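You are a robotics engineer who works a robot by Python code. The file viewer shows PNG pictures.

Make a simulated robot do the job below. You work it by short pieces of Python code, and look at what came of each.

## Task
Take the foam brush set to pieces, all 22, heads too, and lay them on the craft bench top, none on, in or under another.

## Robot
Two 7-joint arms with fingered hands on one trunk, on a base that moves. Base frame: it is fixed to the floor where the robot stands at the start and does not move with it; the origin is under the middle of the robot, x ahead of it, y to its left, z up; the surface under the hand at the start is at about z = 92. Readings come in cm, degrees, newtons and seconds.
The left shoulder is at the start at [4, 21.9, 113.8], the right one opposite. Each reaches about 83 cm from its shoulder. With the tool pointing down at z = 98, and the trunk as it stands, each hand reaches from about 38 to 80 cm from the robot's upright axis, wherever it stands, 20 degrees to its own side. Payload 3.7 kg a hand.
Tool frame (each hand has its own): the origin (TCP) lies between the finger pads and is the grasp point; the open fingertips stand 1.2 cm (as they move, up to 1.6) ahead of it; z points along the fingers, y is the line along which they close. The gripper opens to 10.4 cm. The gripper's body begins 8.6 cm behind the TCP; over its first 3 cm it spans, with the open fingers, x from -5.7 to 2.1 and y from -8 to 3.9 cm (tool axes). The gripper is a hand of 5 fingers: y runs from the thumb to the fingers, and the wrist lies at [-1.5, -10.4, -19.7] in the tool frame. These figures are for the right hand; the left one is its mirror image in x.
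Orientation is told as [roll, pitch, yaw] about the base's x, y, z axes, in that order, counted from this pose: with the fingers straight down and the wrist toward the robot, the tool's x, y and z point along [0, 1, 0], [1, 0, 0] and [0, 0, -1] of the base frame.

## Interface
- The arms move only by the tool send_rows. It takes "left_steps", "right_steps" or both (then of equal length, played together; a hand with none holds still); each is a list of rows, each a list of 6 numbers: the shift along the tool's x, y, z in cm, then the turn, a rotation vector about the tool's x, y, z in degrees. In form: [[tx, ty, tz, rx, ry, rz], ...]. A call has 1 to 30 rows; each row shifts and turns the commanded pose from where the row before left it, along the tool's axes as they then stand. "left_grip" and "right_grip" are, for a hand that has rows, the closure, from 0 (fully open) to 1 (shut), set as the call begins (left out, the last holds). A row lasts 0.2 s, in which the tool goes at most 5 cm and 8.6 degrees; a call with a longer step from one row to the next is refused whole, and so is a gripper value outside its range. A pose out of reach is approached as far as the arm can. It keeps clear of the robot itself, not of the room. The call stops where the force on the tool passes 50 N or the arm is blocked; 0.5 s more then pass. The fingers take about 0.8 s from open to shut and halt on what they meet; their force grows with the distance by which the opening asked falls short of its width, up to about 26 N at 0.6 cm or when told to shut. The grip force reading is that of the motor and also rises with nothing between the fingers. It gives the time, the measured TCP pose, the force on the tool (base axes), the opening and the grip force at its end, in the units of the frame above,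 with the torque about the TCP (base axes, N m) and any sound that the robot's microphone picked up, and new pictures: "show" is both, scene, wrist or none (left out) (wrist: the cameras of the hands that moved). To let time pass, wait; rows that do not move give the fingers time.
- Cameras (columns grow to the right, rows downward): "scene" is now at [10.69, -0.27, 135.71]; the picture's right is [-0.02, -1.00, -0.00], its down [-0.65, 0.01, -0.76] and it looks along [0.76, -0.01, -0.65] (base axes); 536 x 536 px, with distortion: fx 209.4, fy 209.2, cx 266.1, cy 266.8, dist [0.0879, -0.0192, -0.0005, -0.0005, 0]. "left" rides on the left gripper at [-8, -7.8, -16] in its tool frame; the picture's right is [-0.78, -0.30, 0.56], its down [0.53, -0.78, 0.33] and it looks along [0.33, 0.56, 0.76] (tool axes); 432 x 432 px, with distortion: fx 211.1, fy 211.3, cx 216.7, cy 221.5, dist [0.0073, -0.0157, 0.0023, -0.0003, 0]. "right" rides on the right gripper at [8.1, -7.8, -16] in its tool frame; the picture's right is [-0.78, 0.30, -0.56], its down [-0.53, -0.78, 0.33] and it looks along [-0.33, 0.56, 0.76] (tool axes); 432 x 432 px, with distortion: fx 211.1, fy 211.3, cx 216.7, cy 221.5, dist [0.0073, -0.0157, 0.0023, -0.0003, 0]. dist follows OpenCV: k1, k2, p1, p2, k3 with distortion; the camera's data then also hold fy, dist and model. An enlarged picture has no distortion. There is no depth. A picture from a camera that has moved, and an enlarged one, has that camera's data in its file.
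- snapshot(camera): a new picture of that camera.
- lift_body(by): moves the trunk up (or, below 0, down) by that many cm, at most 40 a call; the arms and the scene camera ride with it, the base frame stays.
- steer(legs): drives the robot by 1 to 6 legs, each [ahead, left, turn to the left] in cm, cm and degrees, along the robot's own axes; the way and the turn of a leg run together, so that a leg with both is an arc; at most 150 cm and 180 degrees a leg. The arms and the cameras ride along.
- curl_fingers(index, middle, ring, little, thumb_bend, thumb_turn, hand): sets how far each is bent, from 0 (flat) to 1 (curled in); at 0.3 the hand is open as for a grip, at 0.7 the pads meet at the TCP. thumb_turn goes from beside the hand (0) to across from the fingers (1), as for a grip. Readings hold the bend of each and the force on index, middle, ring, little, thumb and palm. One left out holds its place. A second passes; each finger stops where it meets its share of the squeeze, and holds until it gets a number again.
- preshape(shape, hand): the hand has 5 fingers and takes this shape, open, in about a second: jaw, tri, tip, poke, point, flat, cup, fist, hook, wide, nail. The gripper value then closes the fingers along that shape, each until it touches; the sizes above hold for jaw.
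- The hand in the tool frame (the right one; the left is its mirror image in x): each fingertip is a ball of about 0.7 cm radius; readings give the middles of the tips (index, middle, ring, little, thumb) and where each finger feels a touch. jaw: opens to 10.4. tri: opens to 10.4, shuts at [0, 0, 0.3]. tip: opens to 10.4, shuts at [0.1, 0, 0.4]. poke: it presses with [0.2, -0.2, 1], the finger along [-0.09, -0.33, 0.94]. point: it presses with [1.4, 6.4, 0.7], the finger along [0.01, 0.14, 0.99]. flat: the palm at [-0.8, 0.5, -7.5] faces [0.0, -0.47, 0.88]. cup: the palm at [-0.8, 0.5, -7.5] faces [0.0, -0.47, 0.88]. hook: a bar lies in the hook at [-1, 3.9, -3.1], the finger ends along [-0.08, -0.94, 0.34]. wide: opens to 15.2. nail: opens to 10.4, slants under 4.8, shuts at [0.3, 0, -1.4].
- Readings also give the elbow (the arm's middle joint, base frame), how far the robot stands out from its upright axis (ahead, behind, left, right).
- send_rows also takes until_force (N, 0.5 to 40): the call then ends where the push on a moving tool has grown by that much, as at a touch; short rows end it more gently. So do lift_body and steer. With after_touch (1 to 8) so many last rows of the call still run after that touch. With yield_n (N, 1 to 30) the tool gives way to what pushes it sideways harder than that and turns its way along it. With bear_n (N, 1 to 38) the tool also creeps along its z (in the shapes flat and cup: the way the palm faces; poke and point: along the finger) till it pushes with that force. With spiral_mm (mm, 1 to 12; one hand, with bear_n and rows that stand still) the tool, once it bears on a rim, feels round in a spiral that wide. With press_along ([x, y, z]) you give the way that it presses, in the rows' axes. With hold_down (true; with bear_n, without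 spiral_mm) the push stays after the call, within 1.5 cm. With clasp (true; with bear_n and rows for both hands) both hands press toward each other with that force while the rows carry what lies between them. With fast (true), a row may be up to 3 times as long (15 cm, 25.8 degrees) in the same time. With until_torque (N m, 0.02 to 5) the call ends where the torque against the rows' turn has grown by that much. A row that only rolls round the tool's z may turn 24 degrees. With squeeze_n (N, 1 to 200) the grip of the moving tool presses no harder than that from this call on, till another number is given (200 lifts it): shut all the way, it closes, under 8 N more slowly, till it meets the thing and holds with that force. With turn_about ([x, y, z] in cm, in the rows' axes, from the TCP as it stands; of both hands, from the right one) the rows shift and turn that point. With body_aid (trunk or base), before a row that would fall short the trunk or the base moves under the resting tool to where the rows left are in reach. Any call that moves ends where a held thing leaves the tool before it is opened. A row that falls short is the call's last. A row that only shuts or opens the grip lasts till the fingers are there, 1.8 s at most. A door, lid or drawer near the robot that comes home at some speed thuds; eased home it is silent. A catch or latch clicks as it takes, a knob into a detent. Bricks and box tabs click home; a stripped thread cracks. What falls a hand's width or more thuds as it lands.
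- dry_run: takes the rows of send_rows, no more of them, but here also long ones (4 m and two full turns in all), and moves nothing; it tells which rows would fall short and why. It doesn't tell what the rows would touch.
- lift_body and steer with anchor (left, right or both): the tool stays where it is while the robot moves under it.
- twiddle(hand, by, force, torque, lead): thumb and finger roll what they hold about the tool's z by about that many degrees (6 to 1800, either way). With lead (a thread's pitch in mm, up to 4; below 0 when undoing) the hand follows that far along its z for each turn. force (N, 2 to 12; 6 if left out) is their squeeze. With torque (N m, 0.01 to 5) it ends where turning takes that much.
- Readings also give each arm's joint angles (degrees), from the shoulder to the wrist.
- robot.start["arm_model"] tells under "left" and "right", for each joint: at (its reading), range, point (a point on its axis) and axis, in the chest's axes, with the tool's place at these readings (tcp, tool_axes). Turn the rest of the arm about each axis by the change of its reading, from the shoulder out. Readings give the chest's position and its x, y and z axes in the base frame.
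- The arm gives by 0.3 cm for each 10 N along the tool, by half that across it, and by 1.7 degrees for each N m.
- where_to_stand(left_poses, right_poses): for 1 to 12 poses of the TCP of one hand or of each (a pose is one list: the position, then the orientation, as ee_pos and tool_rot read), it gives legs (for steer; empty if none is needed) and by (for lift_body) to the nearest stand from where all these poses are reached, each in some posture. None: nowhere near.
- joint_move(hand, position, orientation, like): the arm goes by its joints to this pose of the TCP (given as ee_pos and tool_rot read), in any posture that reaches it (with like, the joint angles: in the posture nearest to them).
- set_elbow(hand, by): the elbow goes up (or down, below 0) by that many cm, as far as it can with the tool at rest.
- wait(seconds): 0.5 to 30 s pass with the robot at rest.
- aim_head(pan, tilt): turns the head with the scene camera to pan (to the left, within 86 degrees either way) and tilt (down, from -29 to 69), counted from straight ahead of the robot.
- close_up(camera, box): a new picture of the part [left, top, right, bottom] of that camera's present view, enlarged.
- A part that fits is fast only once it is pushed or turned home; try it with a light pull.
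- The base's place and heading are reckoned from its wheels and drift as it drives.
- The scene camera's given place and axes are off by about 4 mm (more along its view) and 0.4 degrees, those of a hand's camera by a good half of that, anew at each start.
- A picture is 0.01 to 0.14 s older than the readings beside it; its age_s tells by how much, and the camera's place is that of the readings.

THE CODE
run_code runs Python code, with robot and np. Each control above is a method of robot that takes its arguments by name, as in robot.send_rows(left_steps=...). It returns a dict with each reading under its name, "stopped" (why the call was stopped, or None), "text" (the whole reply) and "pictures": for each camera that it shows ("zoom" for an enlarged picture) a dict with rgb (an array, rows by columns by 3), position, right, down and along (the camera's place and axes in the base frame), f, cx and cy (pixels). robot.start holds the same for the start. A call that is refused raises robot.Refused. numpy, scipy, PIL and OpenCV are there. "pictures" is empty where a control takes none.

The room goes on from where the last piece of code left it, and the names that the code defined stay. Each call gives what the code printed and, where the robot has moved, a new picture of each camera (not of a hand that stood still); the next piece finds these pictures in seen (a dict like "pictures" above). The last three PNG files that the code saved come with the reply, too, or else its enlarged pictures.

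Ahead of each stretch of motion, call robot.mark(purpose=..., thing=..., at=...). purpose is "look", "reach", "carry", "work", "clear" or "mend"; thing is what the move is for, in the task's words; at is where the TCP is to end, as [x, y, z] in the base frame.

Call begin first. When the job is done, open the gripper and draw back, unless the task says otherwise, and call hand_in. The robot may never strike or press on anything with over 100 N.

Request:
begin()

```text
The code runs in /workdir/runs/start0.
clock: 0.0
left_ee_pos: [48.48, 7.89, 126.56]
left_tool_rot: [0.0, 0.0, 0.1]
left_ft_force: [-0.7, -0.3, -0.5]
left_wrist_torque: [-0.01, 0.01, 0.0]
left_grip_width: 10.38
left_gripper_force: 0.1
left_shape: jaw
left_bend: [0.3, 0.3, 0.3, 0.3, 0.3, 0.97]
left_finger forces: [0.0, 0.0, 0.0, 0.0, 0.0, 0.1]
left_fingertips: [[-0.58, 5.78, 0.19], [1.09, 5.94, 0.41], [2.8, 6.07, 0.01], [4.3, 5.75, -1.88], [0.01, -5.91, 0.23]]
left_joint angles: [131.3, 24.2, -86.2, 81.9, 93.1, -96.1, 58.1]
left_elbow: [26.41, 33.15, 133.67]
right_ee_pos: [35.82, -27.54, 123.97]
right_tool_rot: [0.0, 0.0, 0.0]
right_ft_force: [-0.2, 1.0, 0.3]
right_wrist_torque: [0.01, 0.0, 0.0]
right_grip_width: 10.34
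right_gripper_force: 0.0
right_shape: jaw
right_bend: [0.3, 0.3, 0.3, 0.3, 0.3, 0.97]
right_finger forces: [0.0, 0.1, 0.0, 0.0, 0.0, 0.0]
right_fingertips: [[0.64, 5.77, 0.32], [-1.03, 5.94, 0.37], [-2.74, 5.89, 0.04], [-4.22, 5.7, -1.95], [-0.01, -5.87, 0.24]]
right_joint angles: [12.4, 135.5, 24.4, 112.2, -53.5, 69.4, -144.9]
right_elbow: [0.76, -43.64, 137.03]
trunk travel left (down, up): [-37.5, 9.6]
robot x, y, heading: [0.33, 0.28, -0.1]
stands out: [56.2, 36.0, 39.7, 51.6]
chest position: [0.16, -0.01, 113.71]
chest axes: [[1.0, 0.0, -0.0009], [0.0, 1.0, 0.0008], [0.0009, -0.0008, 1.0]]
head pan, tilt: [-1.0, 40.4]
at 0 s; pictures: scene, right, left
```

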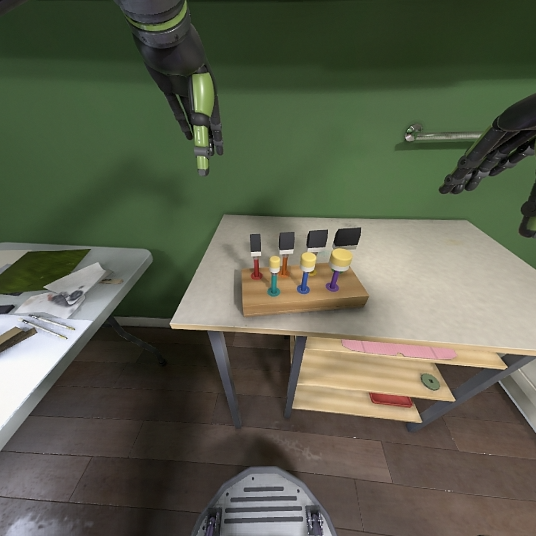

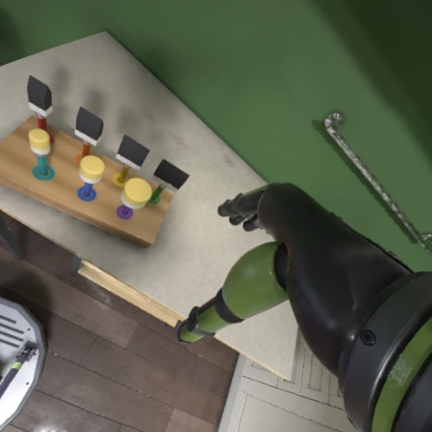

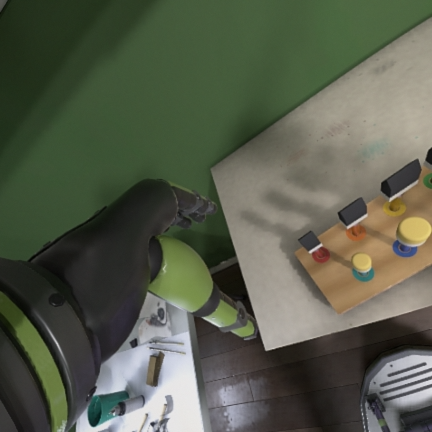

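```python
from PIL import Image
import os
def sv(p,name):
    Image.fromarray(p['rgb']).save(name)
r=robot.close_up(camera='scene',box=[230,200,380,350])
z1=r['pictures']['zoom']; print({k:(v if k!='rgb' else v.shape) for k,v in z1.items()})
sv(z1,'z1.png')
r=robot.close_up(camera='right',box=[0,60,200,260]); z2=r['pictures']['zoom']; sv(z2,'z2.png')
r=robot.close_up(camera='left',box=[280,150,432,320]); z3=r['pictures']['zoom']; sv(z3,'z3.png')
print(robot.start.keys())
print(robot.start['arm_model'])
print({k:(v if k!='rgb' else v.shape) for k,v in robot.start['pictures']['scene'].items()})
```

```text
{'position': array([ 10.69,  -0.27, 135.71]), 'right': array([-1.770e-02, -9.998e-01, -8.000e-04]), 'down': array([-0.6492,  0.0121, -0.7605]), 'along': array([ 0.7604, -0.0129, -0.6493]), 'f': 757.9, 'cx': 131.5, 'cy': 239.0, 'age_s': 0.025, 'rgb': (536, 536, 3)}
dict_keys(['stopped', 'text', 'clock', 'left_ee_pos', 'left_tool_rot', 'left_ft_force', 'left_wrist_torque', 'left_grip_width', 'left_gripper_force', 'left_shape', 'left_bend', 'left_finger forces', 'left_fingertips', 'left_joint angles', 'left_elbow', 'right_ee_pos', 'right_tool_rot', 'right_ft_force', 'right_wrist_torque', 'right_grip_width', 'right_gripper_force', 'right_shape', 'right_bend', 'right_finger forces', 'right_fingertips', 'right_joint angles', 'right_elbow', 'trunk travel left (down, up)', 'robot x, y, heading', 'stands out', 'chest position', 'chest axes', 'head pan, tilt', 'pictures', 'arm_model'])
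{'left': {'at': [131.33, 24.16, -86.19, 81.86, 93.13, -96.06, 58.1], 'range': [[-66.0, 170.0], [-23.0, 147.0], [-147.0, 147.0], [2.0, 144.0], [-164.0, 164.0], [-115.0, 115.0], [-172.0, 172.0]], 'point': [[3.89, 15.16, 0.05], [3.89, 22.01, 0.04], [10.41, 25.91, 5.78], [26.14, 33.19, 19.81], [30.76, 26.36, 24.68], [37.87, 9.58, 32.7], [41.18, 9.57, 28.31]], 'axis': [[0.0, -1.0, 0.0008], [-0.6611, 0.0006, 0.7503], [-0.6846, -0.4098, -0.6028], [0.68, -0.0612, -0.7307], [-0.3568, 0.8429, -0.4026], [-0.6767, -0.5304, -0.5107], [-0.6028, 0.0008, 0.7979]], 'slides': [False, False, False, False, False, False, False], 'tcp': [48.34, 8.05, 12.99], 'tool_axes': [[-0.0014, 1.0, -0.002], [1.0, 0.0014, 0.0012], [0.0012, -0.002, -1.0]]}, 'right': {'at': [12.4, 135.46, 24.41, 112.21, -53.55, 69.38, -144.9], 'range': [[-66.0, 170.0], [-23.0, 147.0], [-147.0, 147.0], [2.0, 144.0], [-164.0, 164.0], [-115.0, 115.0], [-172.0, 172.0]], 'point': [[3.89, -14.97, 0.08], [3.89, -21.82, 0.08], [2.43, -28.49, 6.71], [0.67, -43.46, 23.13], [8.73, -39.49, 26.48], [25.12, -28.78, 30.07], [28.44, -28.79, 25.68]], 'axis': [[0.0, -1.0, 0.0008], [-0.9765, -0.0002, -0.2157], [-0.1538, -0.7008, 0.6966], [-0.5413, 0.6495, 0.534], [0.8235, 0.538, 0.1804], [-0.4584, 0.8181, -0.3472], [0.6029, -0.0008, -0.7979]], 'slides': [False, False, False, False, False, False, False], 'tcp': [35.59, -27.3, 10.36], 'tool_axes': [[0.0004, 1.0, -0.0007], [1.0, -0.0004, 0.0013], [0.0013, -0.0007, -1.0]]}}
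{'position': array([ 10.69,  -0.27, 135.71]), 'right': array([-1.770e-02, -9.998e-01, -8.000e-04]), 'down': array([-0.6492,  0.0121, -0.7605]), 'along': array([ 0.7604, -0.0129, -0.6493]), 'f': 209.4, 'cx': 266.1, 'cy': 266.8, 'fy': 209.2, 'dist': array([ 0.0879, -0.0192, -0.0005, -0.0005,  0.    ]), 'model': 'radial', 'age_s': 0.025, 'rgb': (536, 536, 3)}
at 0 s; pictures: z1.png, z2.png, z3.png
```

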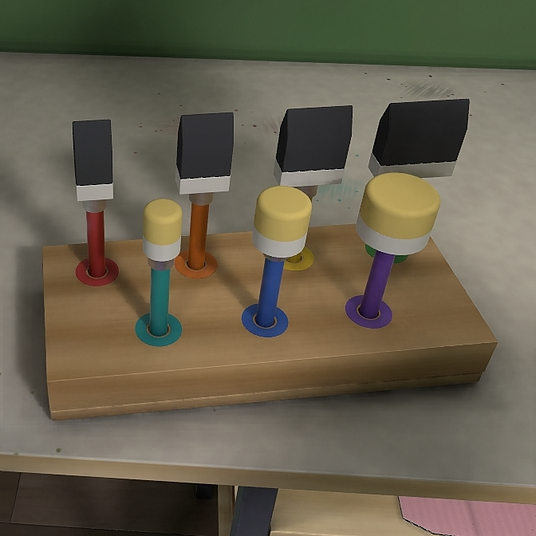

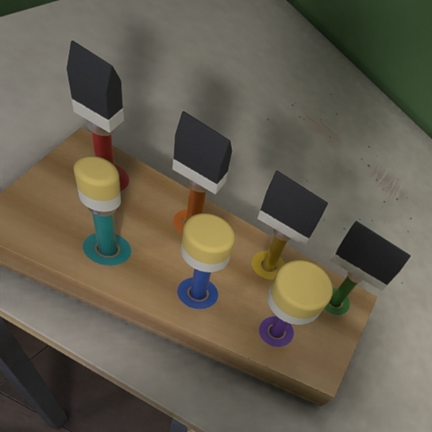

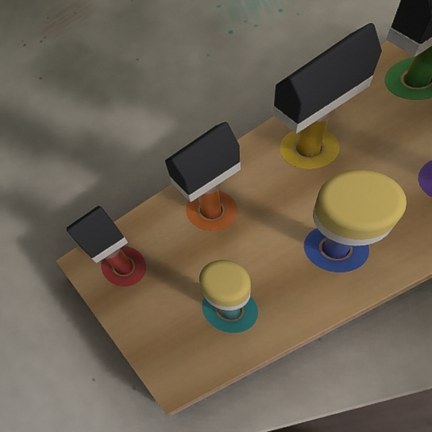

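```python
def cu(cam,box,name,scale=2):
    r=robot.close_up(camera=cam,box=box); z=r['pictures']['zoom']
    im=Image.fromarray(z['rgb']); im=im.resize((im.width*scale,im.height*scale),Image.LANCZOS); im.save(name); return z
za=cu('scene',[235,225,305,295],'a.png')
zb=cu('scene',[295,220,375,300],'b.png')
zc=cu('scene',[235,255,305,325],'c.png')
```

```text
at 0 s; pictures: a.png, b.png, c.png
```

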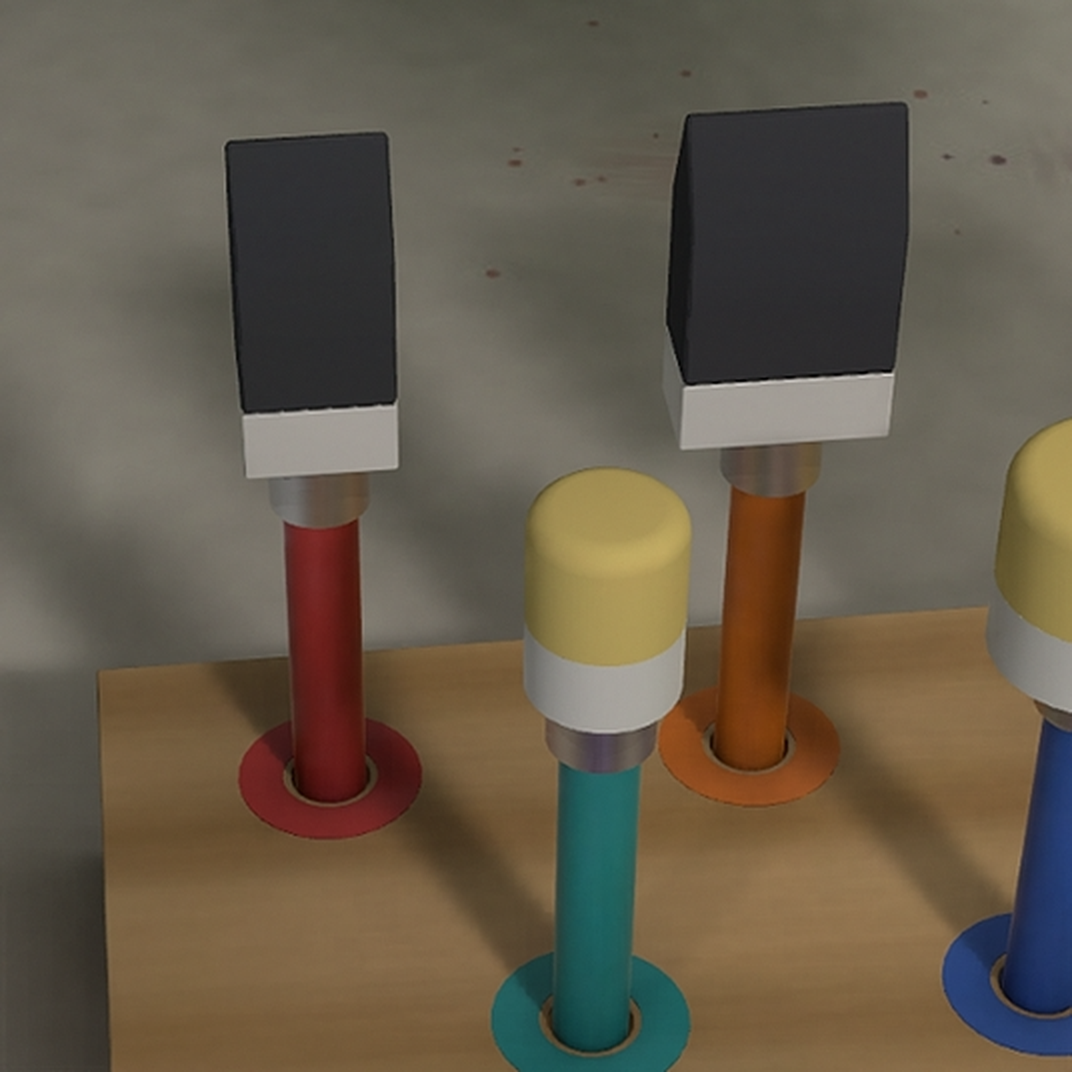

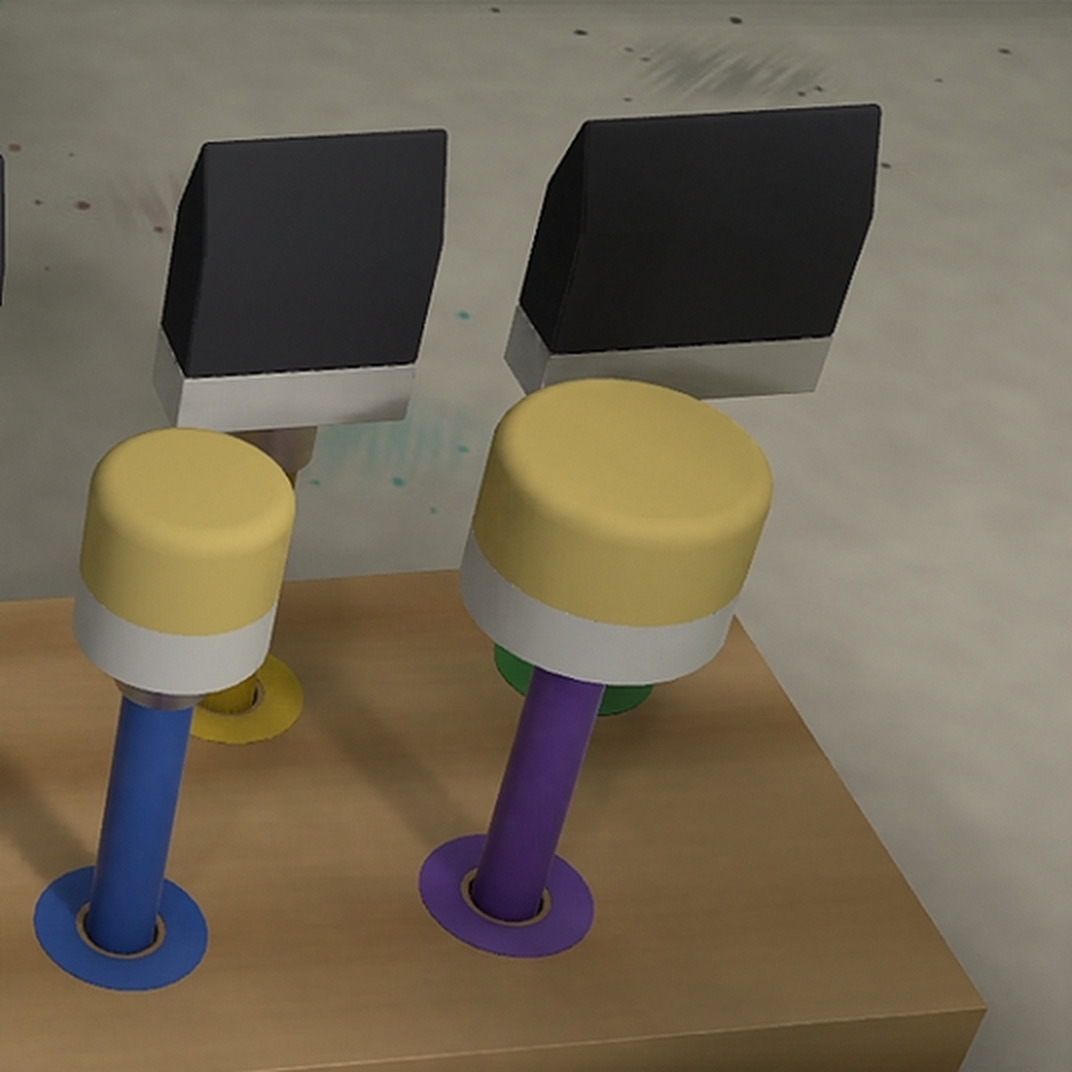

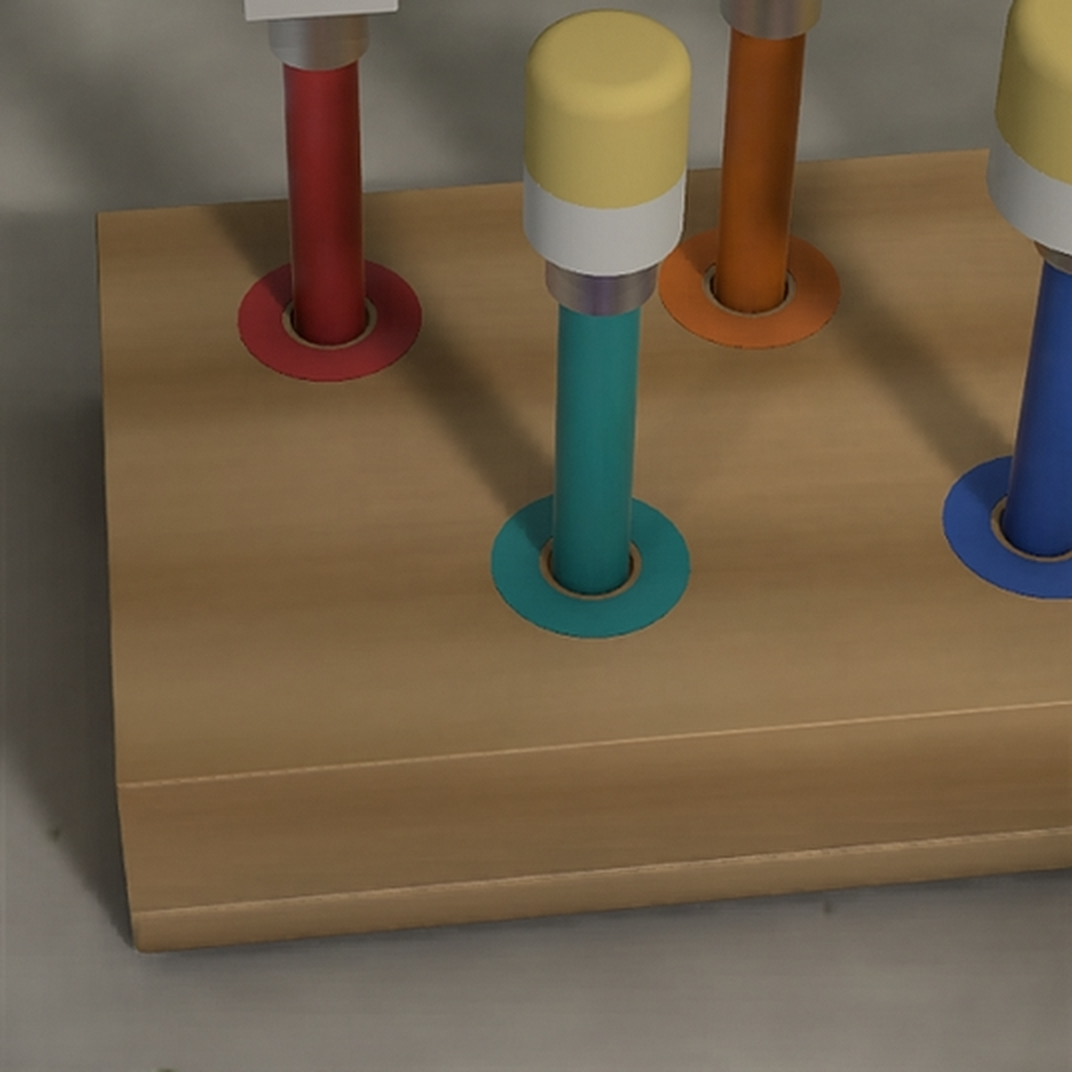

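```python
import cv2
def ray(p,u,v):
    if 'dist' in p and p.get('dist') is not None:
        K=np.array([[p['f'],0,p['cx']],[0,p.get('fy',p['f']),p['cy']],[0,0,1.]])
        x,y=cv2.undistortPoints(np.array([[[u,v]]],float),K,np.array(p['dist'],float))[0,0]
    else:
        x=(u-p['cx'])/p['f']; y=(v-p['cy'])/p['f']
    d=np.array(p['along'])+x*np.array(p['right'])+y*np.array(p['down'])
    return np.array(p['position'],float), d/np.linalg.norm(d)
def proj(p,P):
    q=np.array(P,float)-np.array(p['position'])
    x=q@p['right']/(q@p['along']); y=q@p['down']/(q@p['along'])
    if 'dist' in p and p.get('dist') is not None:
        k1,k2,p1,p2,k3=p['dist']; r2=x*x+y*y; s=1+k1*r2+k2*r2*r2+k3*r2**3
        x,y=x*s+2*p1*x*y+p2*(r2+2*x*x), y*s+p1*(r2+2*y*y)+2*p2*x*y
    return np.array([p['cx']+p['f']*x,p['cy']+p.get('fy',p['f'])*y])
def tri(*rays):
    A=np.zeros((3,3));b=np.zeros(3)
    for o,d in rays:
        M=np.eye(3)-np.outer(d,d);A+=M;b+=M@o
    P=np.linalg.solve(A,b)
    return P,[float(np.linalg.norm(np.cross(P-o,d))) for o,d in rays]
def onz(p,u,v,z):
    o,d=ray(p,u,v); return o+d*(z-o[2])/d[2]
def r2(p,u,v,s=2): return ray(p,(u+0.5)/s-0.5,(v+0.5)/s-0.5)
zR1=cu('right',[10,65,130,185],'a.png')
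zR2=cu('right',[85,130,205,250],'b.png')
zL1=cu('left',[285,190,415,320],'c.png')
```

```text
at 0 s; pictures: a.png, b.png, c.png
```

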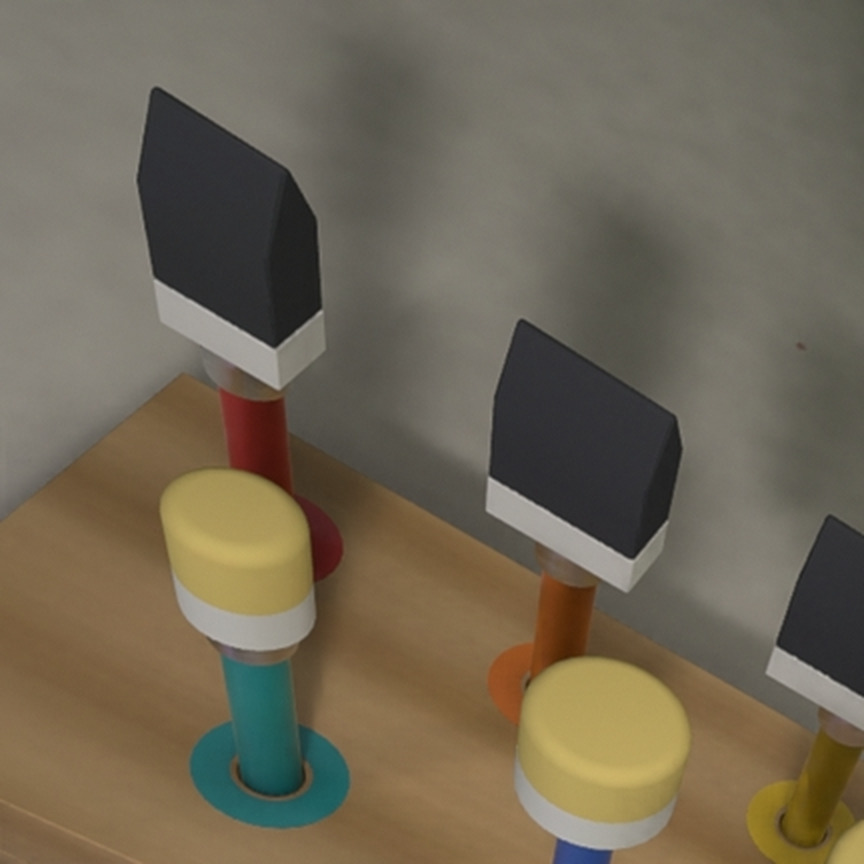

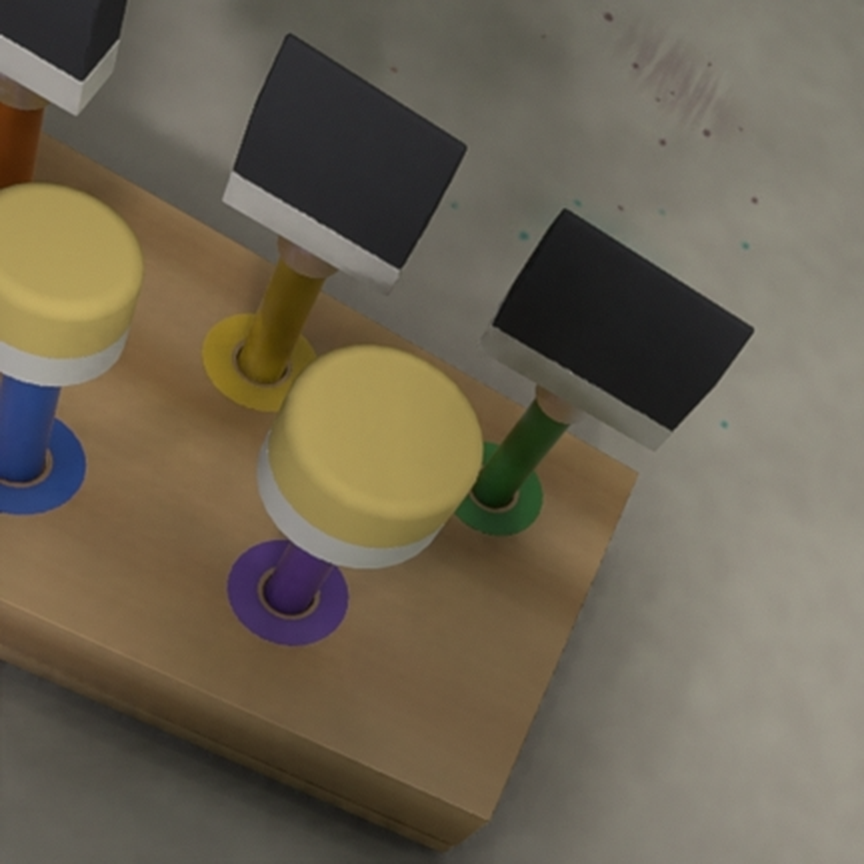

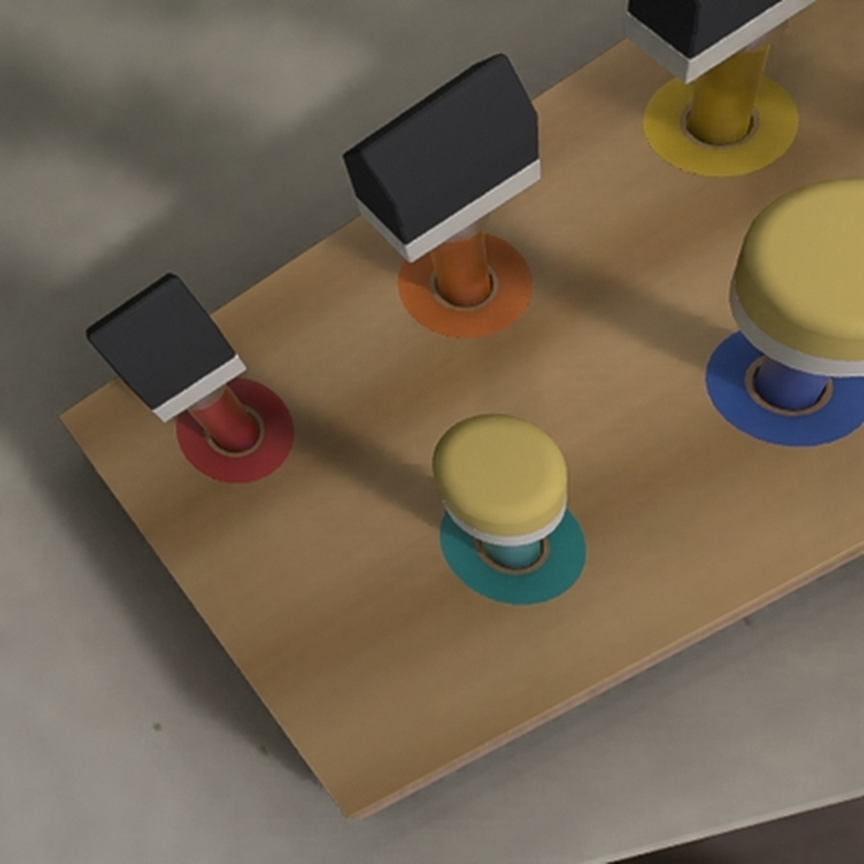

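```python
np.set_printoptions(precision=2,suppress=True,linewidth=150)
F={
'blk_back_left':[(za,97,671),(zR1,184,372),(zL1,59,417)],
'blk_front_left':[(zc,118,785),(zL1,347,817)],
'blk_front_right':[(zb,987,1007),(zR2,487,820)],
'teal_ring':[(zc,591,565),(zR1,270,773),(zL1,514,546)],
'red_ring':[(za,330,776),(zL1,235,429)],
'orange_ring':[(za,750,745),(zL1,465,284)],
'yellow_ring':[(zb,225,696),(zR2,261,362),(zL1,721,122)],
'blue_ring':[(zb,120,926),(zR2,18,462),(zL1,789,385)],
'purple_ring':[(zb,506,895),(zR2,288,591)],
'green_ring':[(zb,573,662),(zR2,491,489)],
'red_top_l':[(za,226,143),(zR1,154,88),(zL1,87,333)],
'red_top_r':[(za,387,133),(zR1,288,168),(zL1,174,273)],
'red_plate_bl':[(za,247,477),(zR1,161,320),(zL1,165,421)],
'red_plate_br':[(za,398,467),(zR1,281,389),(zL1,246,368)],
'red_plate_tr':[(za,397,404),(zR1,277,348),(zL1,238,355)],
'or_top_l':[(za,687,115),(zR1,520,319),(zL1,352,149)],
'or_top_r':[(za,907,102),(zR1,677,416),(zL1,502,54)],
'or_plate_bl':[(za,680,449),(zR1,486,511),(zL1,410,260)],
'or_plate_br':[(za,889,435),(zR1,627,591),(zL1,540,177)],
'ye_top_l':[(zb,204,144),(zR2,289,34)],
'ye_top_r':[(zb,446,129),(zR2,466,147)],
'ye_plate_bl':[(zb,178,428),(zR2,223,201),(zL1,688,82)],
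'ye_plate_br':[(zb,407,418),(zR2,387,294)],
'gr_top_l':[(zb,585,122),(zR2,565,209)],
'gr_top_r':[(zb,880,104),(zR2,753,329)],
'gr_plate_br':[(zb,815,391),(zR2,656,450)],
'teal_top':[(za,608,513),(zR1,234,510),(zL1,499,466)],
'blue_top':[(zb,192,482),(zR1,605,716)],
'purple_top':[(zb,633,455),(zR2,383,424)],
}
P={}
for k,v in F.items():
    P[k],e=tri(*[r2(*a) for a in v]); print(k,P[k],np.round(e,2))
S=robot.start['pictures']['scene']
for uv in [(170,325),(224,214),(469,220),(535,353),(535,268)]:
    print(uv,onz(S,*uv,92))
print(onz(zc,140/2,951/2,92))
```

```text
blk_back_left [56.03  5.85 96.18] [0.25 0.15 0.1 ]
blk_front_left [42.49  4.57 96.4 ] [0.15 0.15]
blk_front_right [ 45.59 -26.53  95.95] [0.22 0.22]
teal_ring [46.95 -2.99 96.21] [0.24 0.17 0.08]
red_ring [52.99  1.48 96.43] [0.16 0.16]
orange_ring [53.69 -6.09 96.43] [0.13 0.13]
yellow_ring [ 54.58 -13.82  96.03] [0.19 0.11 0.09]
blue_ring [ 47.78 -10.63  96.09] [0.29 0.25 0.06]
purple_ring [ 48.68 -18.24  95.93] [0.19 0.19]
green_ring [ 55.5  -21.45  95.92] [0.22 0.22]
red_top_l [ 53.04   2.65 109.46] [0.22 0.16 0.15]
red_top_r [ 53.31   0.23 109.48] [0.17 0.11 0.1 ]
red_plate_bl [ 52.07   2.56 103.76] [0.23 0.14 0.11]
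red_plate_br [ 52.35   0.11 103.72] [0.23 0.15 0.09]
red_plate_tr [ 52.34   0.11 105.02] [0.21 0.12 0.1 ]
or_top_l [ 53.83  -4.41 109.39] [0.18 0.17 0.06]
or_top_r [ 54.07  -7.89 109.47] [0.19 0.14 0.06]
or_plate_bl [ 52.82  -4.54 103.66] [0.24 0.17 0.1 ]
or_plate_br [ 53.14  -8.   103.69] [0.2  0.14 0.07]
ye_top_l [ 54.63 -11.55 109.27] [0.17 0.17]
ye_top_r [ 55.04 -16.03 109.29] [0.18 0.18]
ye_plate_bl [ 53.45 -11.68 103.78] [0.25 0.2  0.05]
ye_plate_br [ 54.13 -16.14 103.5 ] [0.15 0.15]
gr_top_l [ 55.43 -18.7  109.18] [0.18 0.18]
gr_top_r [ 55.89 -24.28 109.24] [0.17 0.17]
gr_plate_br [ 55.12 -24.45 103.31] [0.17 0.17]
teal_top [ 47.03  -2.99 106.92] [0.23 0.15 0.11]
blue_top [ 47.79 -10.51 106.85] [0.21 0.21]
purple_top [ 48.57 -18.14 106.78] [0.15 0.15]
(170, 325) [40.91 22.14 92.  ]
(224, 214) [98.9  17.18 92.  ]
(469, 220) [ 89.24 -83.07  92.  ]
(535, 353) [ 33.66 -55.62  92.  ]
(535, 268) [ 59.79 -80.21  92.  ]
[42.61  4.69 92.  ]
at 0 s; pictures: none, as the robot has not moved
```

```python
def wid(p,u1,v1,u2,v2,C,s=2):
    out=0
    for u,v in((u1,v1),(u2,v2)):
        o,d=r2(p,u,v,s)
        n=np.cross(d,[0,0,1.]);n/=np.linalg.norm(n)
        out+=abs((np.array([C[0],C[1],0])-o)@n)
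    return out
def zfront(p,u,v,C,rad,s=2):
    o,d=r2(p,u,v,s)
    dh=np.linalg.norm(d[:2]); D=np.linalg.norm(np.array(C[:2])-o[:2])-rad
    return o[2]+d[2]/dh*D
print('red ferrule d',wid(za,270,490,369,490,P['red_ring']),'handle d',wid(za,286,560,361,560,P['red_ring']))
print('teal ferrule d',wid(za,547,735,656,735,P['teal_ring']),'handle d',wid(za,558,800,639,800,P['teal_ring']), 'head',wid(za,525,600,689,600,P['teal_ring']))
print('blue head',wid(zb,82,560,287,570,P['blue_ring']),'purple',wid(zb,476,520,757,560,P['purple_ring']))
print('hole',wid(zc,552,565,631,565,P['teal_ring']),wid(zc,541,565,641,565,P['teal_ring']),'ring',wid(zc,492,565,690,565,P['teal_ring']))
print('red ferrule bottom',zfront(za,320,527,P['red_ring'],0.8))
print('orange ferrule bottom',zfront(za,769,496,P['orange_ring'],0.8))
print('teal ferrule bottom',zfront(za,600,772,P['teal_ring'],0.8),'plate bottom',zfront(za,603,731,P['teal_ring'],1.1),'plate top',zfront(za,604,665,P['teal_ring'],1.1))
print('blue ferrule bottom',zfront(zb,160,709,P['blue_ring'],0.8),'plate bottom',zfront(zb,170,693,P['blue_ring'],1.55),'plate top',zfront(zb,178,634,P['blue_ring'],1.55))
print('purple plate bottom',zfront(zb,590,683,P['purple_ring'],2.05),'plate top',zfront(zb,606,624,P['purple_ring'],2.05))
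print(onz(zR1,325/2,349/2,103.72),onz(zR1,281/2,389/2,103.72))
print(onz(zR1,663/2,551/2,103.72),onz(zR1,627/2,591/2,103.72))
print(robot.start['text'])
```

```text
red ferrule d 1.6429664945064322 handle d 1.2675106274855419
teal ferrule d 1.659236808526399 handle d 1.255438350112946 head 2.407057495795182
blue head 3.420942690542144 purple 4.647686096370413
hole 1.3036150180194426 1.6500230489221641 ring 3.264604139262125
red ferrule bottom 102.76962120373679
orange ferrule bottom 102.74420994255294
teal ferrule bottom 102.77696855422738 plate bottom 103.88103485398112 plate top 105.1704671227735
blue ferrule bottom 102.60647475811521 plate bottom 103.66003423945145 plate top 104.97928613208705
purple plate bottom 103.37240626282379 plate top 104.70307175430955
[ 53.95   0.13 103.72] [ 52.24  -0.06 103.72]
[ 54.75  -8.04 103.72] [ 53.01  -8.15 103.72]
clock: 0.0
left_ee_pos: [48.48, 7.89, 126.56]
left_tool_rot: [0.0, 0.0, 0.1]
left_ft_force: [-0.7, -0.3, -0.5]
left_wrist_torque: [-0.01, 0.01, 0.0]
left_grip_width: 10.38
left_gripper_force: 0.1
left_shape: jaw
left_bend: [0.3, 0.3, 0.3, 0.3, 0.3, 0.97]
left_finger forces: [0.0, 0.0, 0.0, 0.0, 0.0, 0.1]
left_fingertips: [[-0.58, 5.78, 0.19], [1.09, 5.94, 0.41], [2.8, 6.07, 0.01], [4.3, 5.75, -1.88], [0.01, -5.91, 0.23]]
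left_joint angles: [131.3, 24.2, -86.2, 81.9, 93.1, -96.1, 58.1]
left_elbow: [26.41, 33.15, 133.67]
right_ee_pos: [35.82, -27.54, 123.97]
right_tool_rot: [0.0, 0.0, 0.0]
right_ft_force: [-0.2, 1.0, 0.3]
right_wrist_torque: [0.01, 0.0, 0.0]
right_grip_width: 10.34
right_gripper_force: 0.0
right_shape: jaw
right_bend: [0.3, 0.3, 0.3, 0.3, 0.3, 0.97]
right_finger forces: [0.0, 0.1, 0.0, 0.0, 0.0, 0.0]
right_fingertips: [[0.64, 5.77, 0.32], [-1.03, 5.94, 0.37], [-2.74, 5.89, 0.04], [-4.22, 5.7, -1.95], [-0.01, -5.87, 0.24]]
right_joint angles: [12.4, 135.5, 24.4, 112.2, -53.5, 69.4, -144.9]
right_elbow: [0.76, -43.64, 137.03]
trunk travel left (down, up): [-37.5, 9.6]
robot x, y, heading: [0.33, 0.28, -0.1]
stands out: [56.2, 36.0, 39.7, 51.6]
chest position: [0.16, -0.01, 113.71]
chest axes: [[1.0, 0.0, -0.0009], [0.0, 1.0, 0.0008], [0.0009, -0.0008, 1.0]]
head pan, tilt: [-1.0, 40.4]
at 0 s; pictures: none, as the robot has not moved
```

```python
from scipy.spatial.transform import Rotation as Rot, Slerp
R0=np.array([[0,1,0],[1,0,0],[0,0,-1.]]).T
def RM(rpy): return Rot.from_euler('xyz',rpy,degrees=True).as_matrix()@R0
def RPY(R): return Rot.from_matrix(R@R0.T).as_euler('xyz',degrees=True)
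last=dict(robot.start)
def upd(r):
    for k,v in r.items():
        if k not in('pictures',): last[k]=v
    return r
def pose(h): return np.array(last[h+'_ee_pos'],float),RM(last[h+'_tool_rot'])
def plan(p0,Ra,wps,acc=45.,wmax=40.,n=None):
    # wps: (p,R,vmax cm/s,blend cm); returns sampled poses, 0.2 s apart
    ps=[np.array(p0,float)]+[np.array(w[0],float) for w in wps]
    Rs=[Ra]
    for w in wps: Rs.append(Rs[-1] if w[1] is None else w[1])
    sl=Slerp(np.arange(len(ps)),Rot.from_matrix(np.array(Rs)))
    L=[max(np.linalg.norm(ps[i+1]-ps[i]),1e-6) for i in range(len(wps))]
    pts=[];us=[];vs=[]
    bl=[0]+[min(wps[i][3],0.5*L[i] if i>0 else 0.9*L[i],0.5*L[i+1] if i<len(wps)-2 else 0.9*L[i+1]) for i in range(len(wps)-1)]+[0]
    for i in range(len(wps)):
        a=bl[i]/L[i]; b=1-bl[i+1]/L[i]
        for t in np.linspace(a,b,60,endpoint=(i==len(wps)-1)):
            pts.append(ps[i]+(ps[i+1]-ps[i])*t);us.append(i+t);vs.append(wps[i][2])
        if i<len(wps)-1 and bl[i+1]>0:
            c=bl[i+1]/L[i+1]
            A=ps[i]+(ps[i+1]-ps[i])*b;B=ps[i+1];C=ps[i+1]+(ps[i+2]-ps[i+1])*c
            for t in np.linspace(0,1,30,endpoint=False):
                pts.append((1-t)**2*A+2*t*(1-t)*B+t*t*C);us.append((1-t)**2*(i+b)+2*t*(1-t)*(i+1)+t*t*(i+1+c));vs.append((1-t)*wps[i][2]+t*wps[i+1][2])
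    pts=np.array(pts);us=np.clip(np.array(us),0,len(wps));vs=np.array(vs,float)
    rr=sl(us); dang=np.degrees((rr[:-1].inv()*rr[1:]).magnitude())
    ds=np.maximum(np.maximum(np.linalg.norm(np.diff(pts,axis=0),axis=1),dang/wmax*vs[:-1]),1e-7)
    v=vs.copy();v[0]=min(v[0],1.5);v[-1]=min(v[-1],1.0)
    for i in range(1,len(v)): v[i]=min(v[i],np.sqrt(v[i-1]**2+2*acc*ds[i-1]))
    for i in range(len(v)-2,-1,-1): v[i]=min(v[i],np.sqrt(v[i+1]**2+2*acc*ds[i]))
    t=np.r_[0,np.cumsum(ds/(0.5*(v[:-1]+v[1:])))]
    N=max(1,int(np.ceil(t[-1]/0.2)))
    if n: N=max(N,n)
    ts=np.linspace(0,t[-1],N+1)[1:]
    return [(np.array([np.interp(x,t,pts[:,k]) for k in range(3)]),sl(min(np.interp(x,t,us),len(wps))).as_matrix()) for x in ts]
def torows(p,R,poses):
    rows=[]
    for q,Q in poses:
        rows.append([float(x) for x in np.r_[R.T@(q-p),Rot.from_matrix(R.T@Q).as_rotvec(degrees=True)]]);p,R=q,Q
    return rows
def brief(r,h):
    print(h,'t',r['clock'],'stop',r.get('stopped'),'pos',r[h+'_ee_pos'],'rot',r[h+'_tool_rot'],'F',r[h+'_ft_force'],'w',r[h+'_grip_width'],'gf',r[h+'_gripper_force'],'ff',r[h+'_finger forces'])
def go(h,wps,grip=None,pre=0,post=0,quiet=False,**kw):
    p,R=pose(h); rows=[[0.]*6]*pre+torows(p,R,plan(p,R,wps))+[[0.]*6]*post
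    while rows:
        a=dict(kw);a[h+'_steps']=rows[:30]
        if grip is not None:a[h+'_grip']=grip
        r=upd(robot.send_rows(**a));rows=rows[30:]
        if r['stopped']:break
    if not quiet or r['stopped']: brief(r,h)
    return r
def dry(h,wps,p=None,R=None):
    if p is None:p,R=pose(h)
    po=plan(p,R,wps)
    k=int(np.ceil(len(po)/30)); po=po[::-1][::k][::-1]
    r=robot.dry_run(**{h+'_steps':torows(p,R,po)});print(len(po),k,r['text'][:600]);return r
YAW=6.3
u=np.array([np.cos(np.radians(YAW)),np.sin(np.radians(YAW))]);v_=np.array([u[1],-u[0]])
H={k:P[k+'_ring'][:2].copy() for k in['red','orange','yellow','green','teal','blue','purple']}
for k in H: print(k,H[k],(H[k]-H['red'])@u,(H[k]-H['red'])@v_)
print('kink',tri(r2(za,908,230),r2(zR1,660,470)), onz(zR1,138/2,180/2,107.7))
Rg=RM([0,0,YAW])
dry('right',[([55.5,-21.45,116],Rg,22,4),([55.5,-21.45,106.5],Rg,8,0),([55.5,-21.45,113],Rg,8,3),([66,-45,108],Rg,22,4),([66,-45,95],Rg,10,0)])
dry('left',[([53,1.5,116],Rg,22,4),([53,1.5,106.5],Rg,8,0),([53,1.5,113],Rg,8,3),([70,10,108],Rg,22,4),([70,10,95],Rg,10,0)])
```

```text
red [52.99  1.48] 0.0 0.0
orange [53.69 -6.09] -0.14052112337018693 7.600668953002858
yellow [ 54.58 -13.82] -0.10621911246232653 15.388326802784096
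green [ 55.5  -21.45] -0.021747878283799087 23.066786969689574
teal [46.95 -2.99] -6.497526974414058 3.783588713108589
blue [ 47.78 -10.63] -6.509567615739776 11.467141606000899
purple [ 48.68 -18.24] -6.448166585171138 19.13131175824217
kink (array([ 54.05,  -7.9 , 107.29]), [0.05821242202246145, 0.058212422022471594]) [ 51.98   2.4  107.7 ]
27 1 right hand would fall short: row 19, 20, 21 (row 19: joint 1, 7 at its end (1 is at the shoulder); short by 0.9 cm and 0.0 degrees; another posture of the arm reaches the last pose; with body_aid the robot looks for a place from which the rows are in reach)
right fingertips at the last pose, as now bent (base frame): [[71.6, -43.6, 94.8], [71.9, -45.3, 94.7], [72.1, -47.0, 95.1], [72.1, -48.5, 97.0], [60.1, -45.5, 94.9]]
24 1 every row is in reach
left fingertips at the last pose, as now bent (base frame): [[75.8, 10.0, 94.8], [75.7, 11.7, 94.7], [75.6, 13.4, 95.1], [75.2, 14.9, 97.0], [64.1, 9.3, 94.9]]
at 0 s; pictures: scene
```

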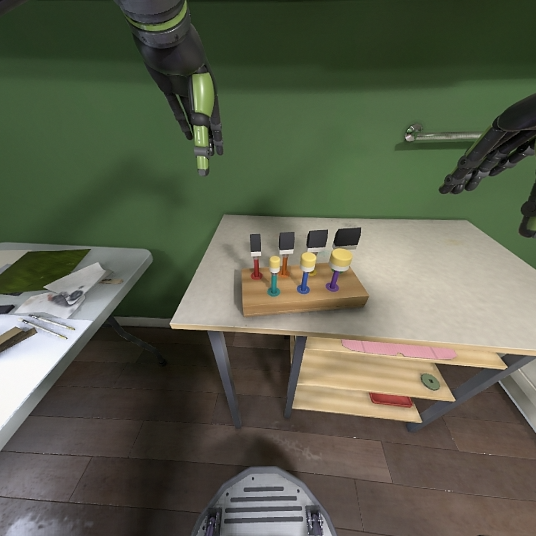

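```python
from scipy.optimize import least_squares
AM=robot.start['arm_model']
def chest(): return np.array(last['chest position'],float),np.array(last['chest axes'],float).T
def fk(h,q,all_=False):
    m=AM[h];Rt=np.eye(3);t=np.zeros(3);pts=[]
    for i in range(7):
        a=np.array(m['axis'][i]);a=a/np.linalg.norm(a);c=np.array(m['point'][i])
        pts.append(Rt@c+t)
        Ri=Rot.from_rotvec(a*np.radians(q[i]-m['at'][i])).as_matrix()
        t=Rt@(c-Ri@c)+t;Rt=Rt@Ri
    c0,C=chest()
    p=c0+C@(Rt@np.array(m['tcp'])+t);R=C@Rt@np.array(m['tool_axes']).T
    if all_: return p,R,[c0+C@x for x in pts]
    return p,R
def ik(h,p,R,q0,w=0.002):
    rg=np.array(AM[h]['range']);q0=np.clip(np.array(q0,float),rg[:,0]+.1,rg[:,1]-.1)
    def f(q):
        a,A=fk(h,q);return np.r_[a-p,Rot.from_matrix(A@R.T).as_rotvec(degrees=True)*.3,w*(q-q0)]
    s=least_squares(f,q0,bounds=(rg[:,0],rg[:,1]))
    return s.x,np.linalg.norm(s.fun[:6])
print(fk('right',last['right_joint angles'])[0],RPY(fk('right',last['right_joint angles'])[1]))
for h in('left','right'):
    p,R,pts=fk(h,np.zeros(7),True);print(h,p,np.array(pts).tolist())
rng=np.random.default_rng(0)
def sols(h,p,R,n=25):
    rg=np.array(AM[h]['range']);out=[]
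    for i in range(n):
        q,e=ik(h,np.array(p,float),R,rng.uniform(rg[:,0],rg[:,1]),w=0.0005)
        if e<0.1: out.append(q)
    return sorted(out,key=lambda q:q[0])
for p in([55.5,-21.45,106.5],[60,-45,94]):
    print(p)
    for q in sols('right',p,Rg):
        print(np.round(q),np.round(fk('right',q,True)[2][3]))
```

```text
[ 35.75 -27.31 124.01] [ 0.01  0.02 -0.04]
left [ 0.53 20.5  30.72] [[4.050045, 15.14996, 113.768627], [4.046648604154199, 21.999967999999996, 113.7716150398571], [4.04569766603092, 21.997989185010574, 104.24963380438926], [6.046656102982092, 21.999212386473666, 82.03997189079675], [4.053020061242013, 21.998422875265838, 72.6732357920516], [4.053007732777429, 22.005683704100605, 52.76239899096574], [4.055573835993954, 21.99834491207004, 47.264373582852386]]
right [  0.52 -20.33  30.73] [[4.050072, -14.980064, 113.77452299999999], [4.048895365835934, -21.830064000000004, 113.76917189498901], [4.052716152890484, -21.83026027131819, 104.25194978450502], [6.051762471692066, -21.82848857333049, 82.05241311151755], [4.046761539419136, -21.833271203689012, 72.67546909310003], [4.046595497441323, -21.835697695171767, 52.7700711164255], [4.04848303662904, -21.82989158114567, 47.26601745995009]]
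[55.5, -21.45, 106.5]
[-66. 131.  80.  98.  81. -69.  45.] [ 25. -45. 123.]
[ -50.  135.   57.   98.  -89.   56. -134.] [ 23. -43. 128.]
[  62.   20.  -16.   98.   32. -115.   16.] [ 31. -32. 102.]
[  62.   20.  -16.   98.   32. -115.   16.] [ 31. -32. 102.]
[  67.   31.  -29.   98. -135.  107. -154.] [ 30. -37. 105.]
[ 67. -23.  29.  98. 148. 115. 144.] [ 32. -10. 104.]
[  69.   34.  -33.   98.   49. -105.   29.] [ 30. -38. 106.]
[ 83.  44. -56.  98.  63. -91.  38.] [ 28. -43. 112.]
[  87.   46.  -62.   98. -114.   88. -140.] [ 27. -43. 113.]
[ 120.   48. -109.   98.  -95.   64. -134.] [ 24. -44. 125.]
[ 121.   48. -109.   98.  -95.   64. -134.] [ 24. -44. 125.]
[ 121.   48. -110.   98.  -95.   63. -134.] [ 24. -44. 125.]
[60, -45, 94]
[-66. 122.  49.  69. 111. -39.  -3.] [ 21. -48. 120.]
[-54. 133.  20.  69. -37.  28. 162.] [ 23. -45. 125.]
[-51. 147.  -4.  69.  16.  25. 127.] [ 26. -39. 129.]
[-51. 144.   0.  69.   5.  25. 135.] [ 25. -40. 128.]
[  51.   34.    3.   69. -145.   89.  161.] [ 26. -40.  99.]
[  54.   22.   21.   69. -164.   95.  149.] [ 29. -34.  98.]
[  54.   48.  -21.   69. -124.   78.  172.] [ 23. -45. 103.]
[ 79.  62. -72.  69.  82. -58.  -0.] [ 21. -49. 111.]
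[ 89.  63. -89.  69.  89. -53.   0.] [ 20. -49. 114.]
[ 94.  62. -96.  69.  92. -51.   0.] [ 20. -49. 115.]
[ 94.  -3.  96.  69. 120.  76. 102.] [ 36. -22. 116.]
[103.  -1. 112.  69. -73. -66. -82.] [ 35. -23. 120.]
[ 110.   59. -124.   69.  107.  -42.   -2.] [ 21. -48. 119.]
[111.   3. 126.  69.  95.  56.  96.] [ 34. -25. 124.]
[117.   8. 137.  69.  84.  48.  96.] [ 33. -28. 127.]
[118.  10. 139.  69.  81.  46.  96.] [ 32. -28. 127.]
[ 118.   10.  140.   69. -100.  -46.  -84.] [ 32. -29. 127.]
[ 121.   54. -146.   69.  -56.   34.  172.] [ 22. -47. 123.]
[122.  14. 147.  69.  71.  40.  98.] [ 31. -31. 128.]
[ 122.   53. -147.   69.  -55.   33.  171.] [ 22. -47. 123.]
at 0 s; pictures: none, as the robot has not moved
```

```python
qn=np.array(last['right_joint angles'])
for tgt in([55.5,-21.45,120],[50,-25,122]):
  for like in([95,45,-75,98,75,-90,45],[95,45,-75,98,-105,90,-135]):
    q,e=ik('right',np.array(tgt),Rg,like);print(tgt,np.round(q),e)
    for t in np.linspace(0,1,7):
        p,R=fk('right',qn+(q-qn)*t);print('   ',np.round(p),np.round(RPY(R)))
for p in([48,-36,94],[48,-46,94],[56,-36,94],[56,-46,94],[64,-36,94],[46,-56,94],[66,-20,94],[72,-20,94]):
    for yaw in(6,-20):
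        q,e=ik('right',np.array(p),RM([0,0,yaw]),[-40,135,50,98,-80,56,-134]);print(p,yaw,np.round(q),round(e,2))
```

```text
[55.5, -21.45, 120] [109.  40. -69.  82.  78. -95.  34.] 0.0006052181693295999
    [ 36. -27. 124.] [ 0.  0. -0.]
    [ 39. -26. 138.] [ 73.   2. -19.]
    [ 40. -41. 151.] [149.  19.  -1.]
    [ 47. -57. 146.] [-140.    3.   34.]
    [ 58. -55. 133.] [-83. -27.  40.]
    [ 63. -37. 123.] [-25. -28.  19.]
    [ 55. -21. 120.] [ 0. -0.  6.]
[55.5, -21.45, 120] [ 109.   40.  -69.   82. -102.   95. -146.] 0.0006048694664611281
    [ 36. -27. 124.] [ 0.  0. -0.]
    [ 36. -38. 125.] [ 13.  -5. -11.]
    [ 38. -43. 121.] [ 24.  -4. -15.]
    [ 42. -43. 116.] [ 30.  -1. -12.]
    [ 48. -37. 114.] [28.  2. -5.]
    [ 53. -29. 116.] [18.  2.  3.]
    [ 55. -21. 120.] [ 0. -0.  6.]
[50, -25, 122] [ 112.   48.  -66.   91.   83. -100.   35.] 0.00038830379455319635
    [ 36. -27. 124.] [ 0.  0. -0.]
    [ 38. -25. 138.] [ 72.   1. -18.]
    [ 38. -39. 152.] [147.  18.  -1.]
    [ 43. -55. 149.] [-142.    2.   33.]
    [ 54. -55. 136.] [-84. -28.  39.]
    [ 58. -40. 126.] [-25. -29.  19.]
    [ 50. -25. 122.] [ 0. -0.  6.]
[50, -25, 122] [ 112.   48.  -66.   91.  -97.  100. -145.] 0.0003879448578587582
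    [ 36. -27. 124.] [ 0.  0. -0.]
    [ 35. -37. 125.] [ 11.  -4. -10.]
    [ 36. -42. 122.] [ 21.  -4. -14.]
    [ 39. -42. 118.] [ 27.  -1. -11.]
    [ 44. -38. 116.] [25.  1. -4.]
    [ 48. -31. 118.] [16.  1.  3.]
    [ 50. -25. 122.] [ 0. -0.  6.]
[48, -36, 94] 6 [ -45.  106.   37.  112. -104.   45. -144.] 0.0
[48, -36, 94] -20 [ -47.  113.   38.  116. -118.   59. -104.] 0.0
[48, -46, 94] 6 [ -45.   97.   41.   98.  -91.   48. -171.] 0.0
[48, -46, 94] -20 [ -44.  101.   38.  105. -113.   56. -127.] 0.0
[56, -36, 94] 6 [ -55.  122.   41.   93.  -91.   37. -151.] 0.0
[56, -36, 94] -20 [ -54.  127.   39.   97. -109.   49. -108.] 0.0
[56, -46, 94] 6 [ -66.  112.   56.   82.  -86.   43. -172.] 0.63
[56, -46, 94] -20 [ -53.  119.   36.   87. -100.   44. -129.] 0.0
[64, -36, 94] 6 [ -66.  135.   45.   69.  -71.   35. -168.] 0.0
[64, -36, 94] -20 [ -63.  140.   41.   74.  -94.   43. -121.] 0.0
[46, -56, 94] 6 [  -3.  101.  -10.   94.  -90.   39. -172.] 3.18
[46, -56, 94] -20 [ -45.   91.   44.   93. -106.   56. -151.] 0.0
[66, -20, 94] 6 [ -66.  147.   48.   79.  -93.   34. -133.] 1.91
[66, -20, 94] -20 [ -66.  147.   51.   84. -108.   47.  -98.] 3.5
[72, -20, 94] 6 [ -66.  147.   45.   76.  -92.   25. -134.] 5.93
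[72, -20, 94] -20 [ -66.  147.   48.   79. -108.   37.  -99.] 7.13
at 0 s; pictures: none, as the robot has not moved
```

```python
robot.mark(purpose='reach',thing='head of the red brush',at=[53.1,1.2,106.5])
r=upd(robot.preshape(shape='tri',hand='left'));print(r['left_fingertips'],r['left_grip_width'],r['left_bend'])
r=go('left',[([53.1,1.2,115.5],Rg,20,2),([53.1,1.2,112.5],Rg,10,0)],grip=0.6)
print(r['left_fingertips'],r['left_grip_width'],r['left_bend'],r['left_joint angles'])
def around(cam,Pt,half,name,scale=2):
    p=robot.snapshot(camera=cam)['pictures'][cam]
    c=proj(p,Pt);W=p['rgb'].shape[0]
    x0=int(np.clip(c[0]-half,0,W-2*half));y0=int(np.clip(c[1]-half,0,W-2*half))
    return cu(cam,[x0,y0,x0+2*half,y0+2*half],name,scale)
zl=around('left',[53.1,1.4,107],90,'a.png')
zs=around('scene',[53.1,1.4,108],50,'b.png')
```

```text
[[-0.79, 5.82, 0.28], [0.93, 5.9, 0.4], [2.52, -0.78, -4.99], [3.58, -0.98, -5.63], [0.01, -5.91, 0.23]] 10.22 [0.31, 0.3, 0.92, 0.92, 0.3, 0.97]
left t 3.3 stop None pos [53.26, 1.33, 112.59] rot [0.1, 0.0, 6.0] F [0.0, -0.1, -0.1] w 4.04 gf 0.0 ff [0.0, 0.0, 0.0, 0.0, 0.0, 0.0]
[[-0.93, 2.85, 0.39], [0.79, 2.82, 0.37], [2.52, -0.72, -5.58], [3.62, -0.91, -6.24], [0.0, -2.9, 0.29]] 4.04 [0.54, 0.54, 0.95, 0.96, 0.55, 1.0] [119.0, 15.9, -94.5, 86.3, 81.5, -86.4, 76.3]
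at 3 s; pictures: scene, left, a.png, b.png
```

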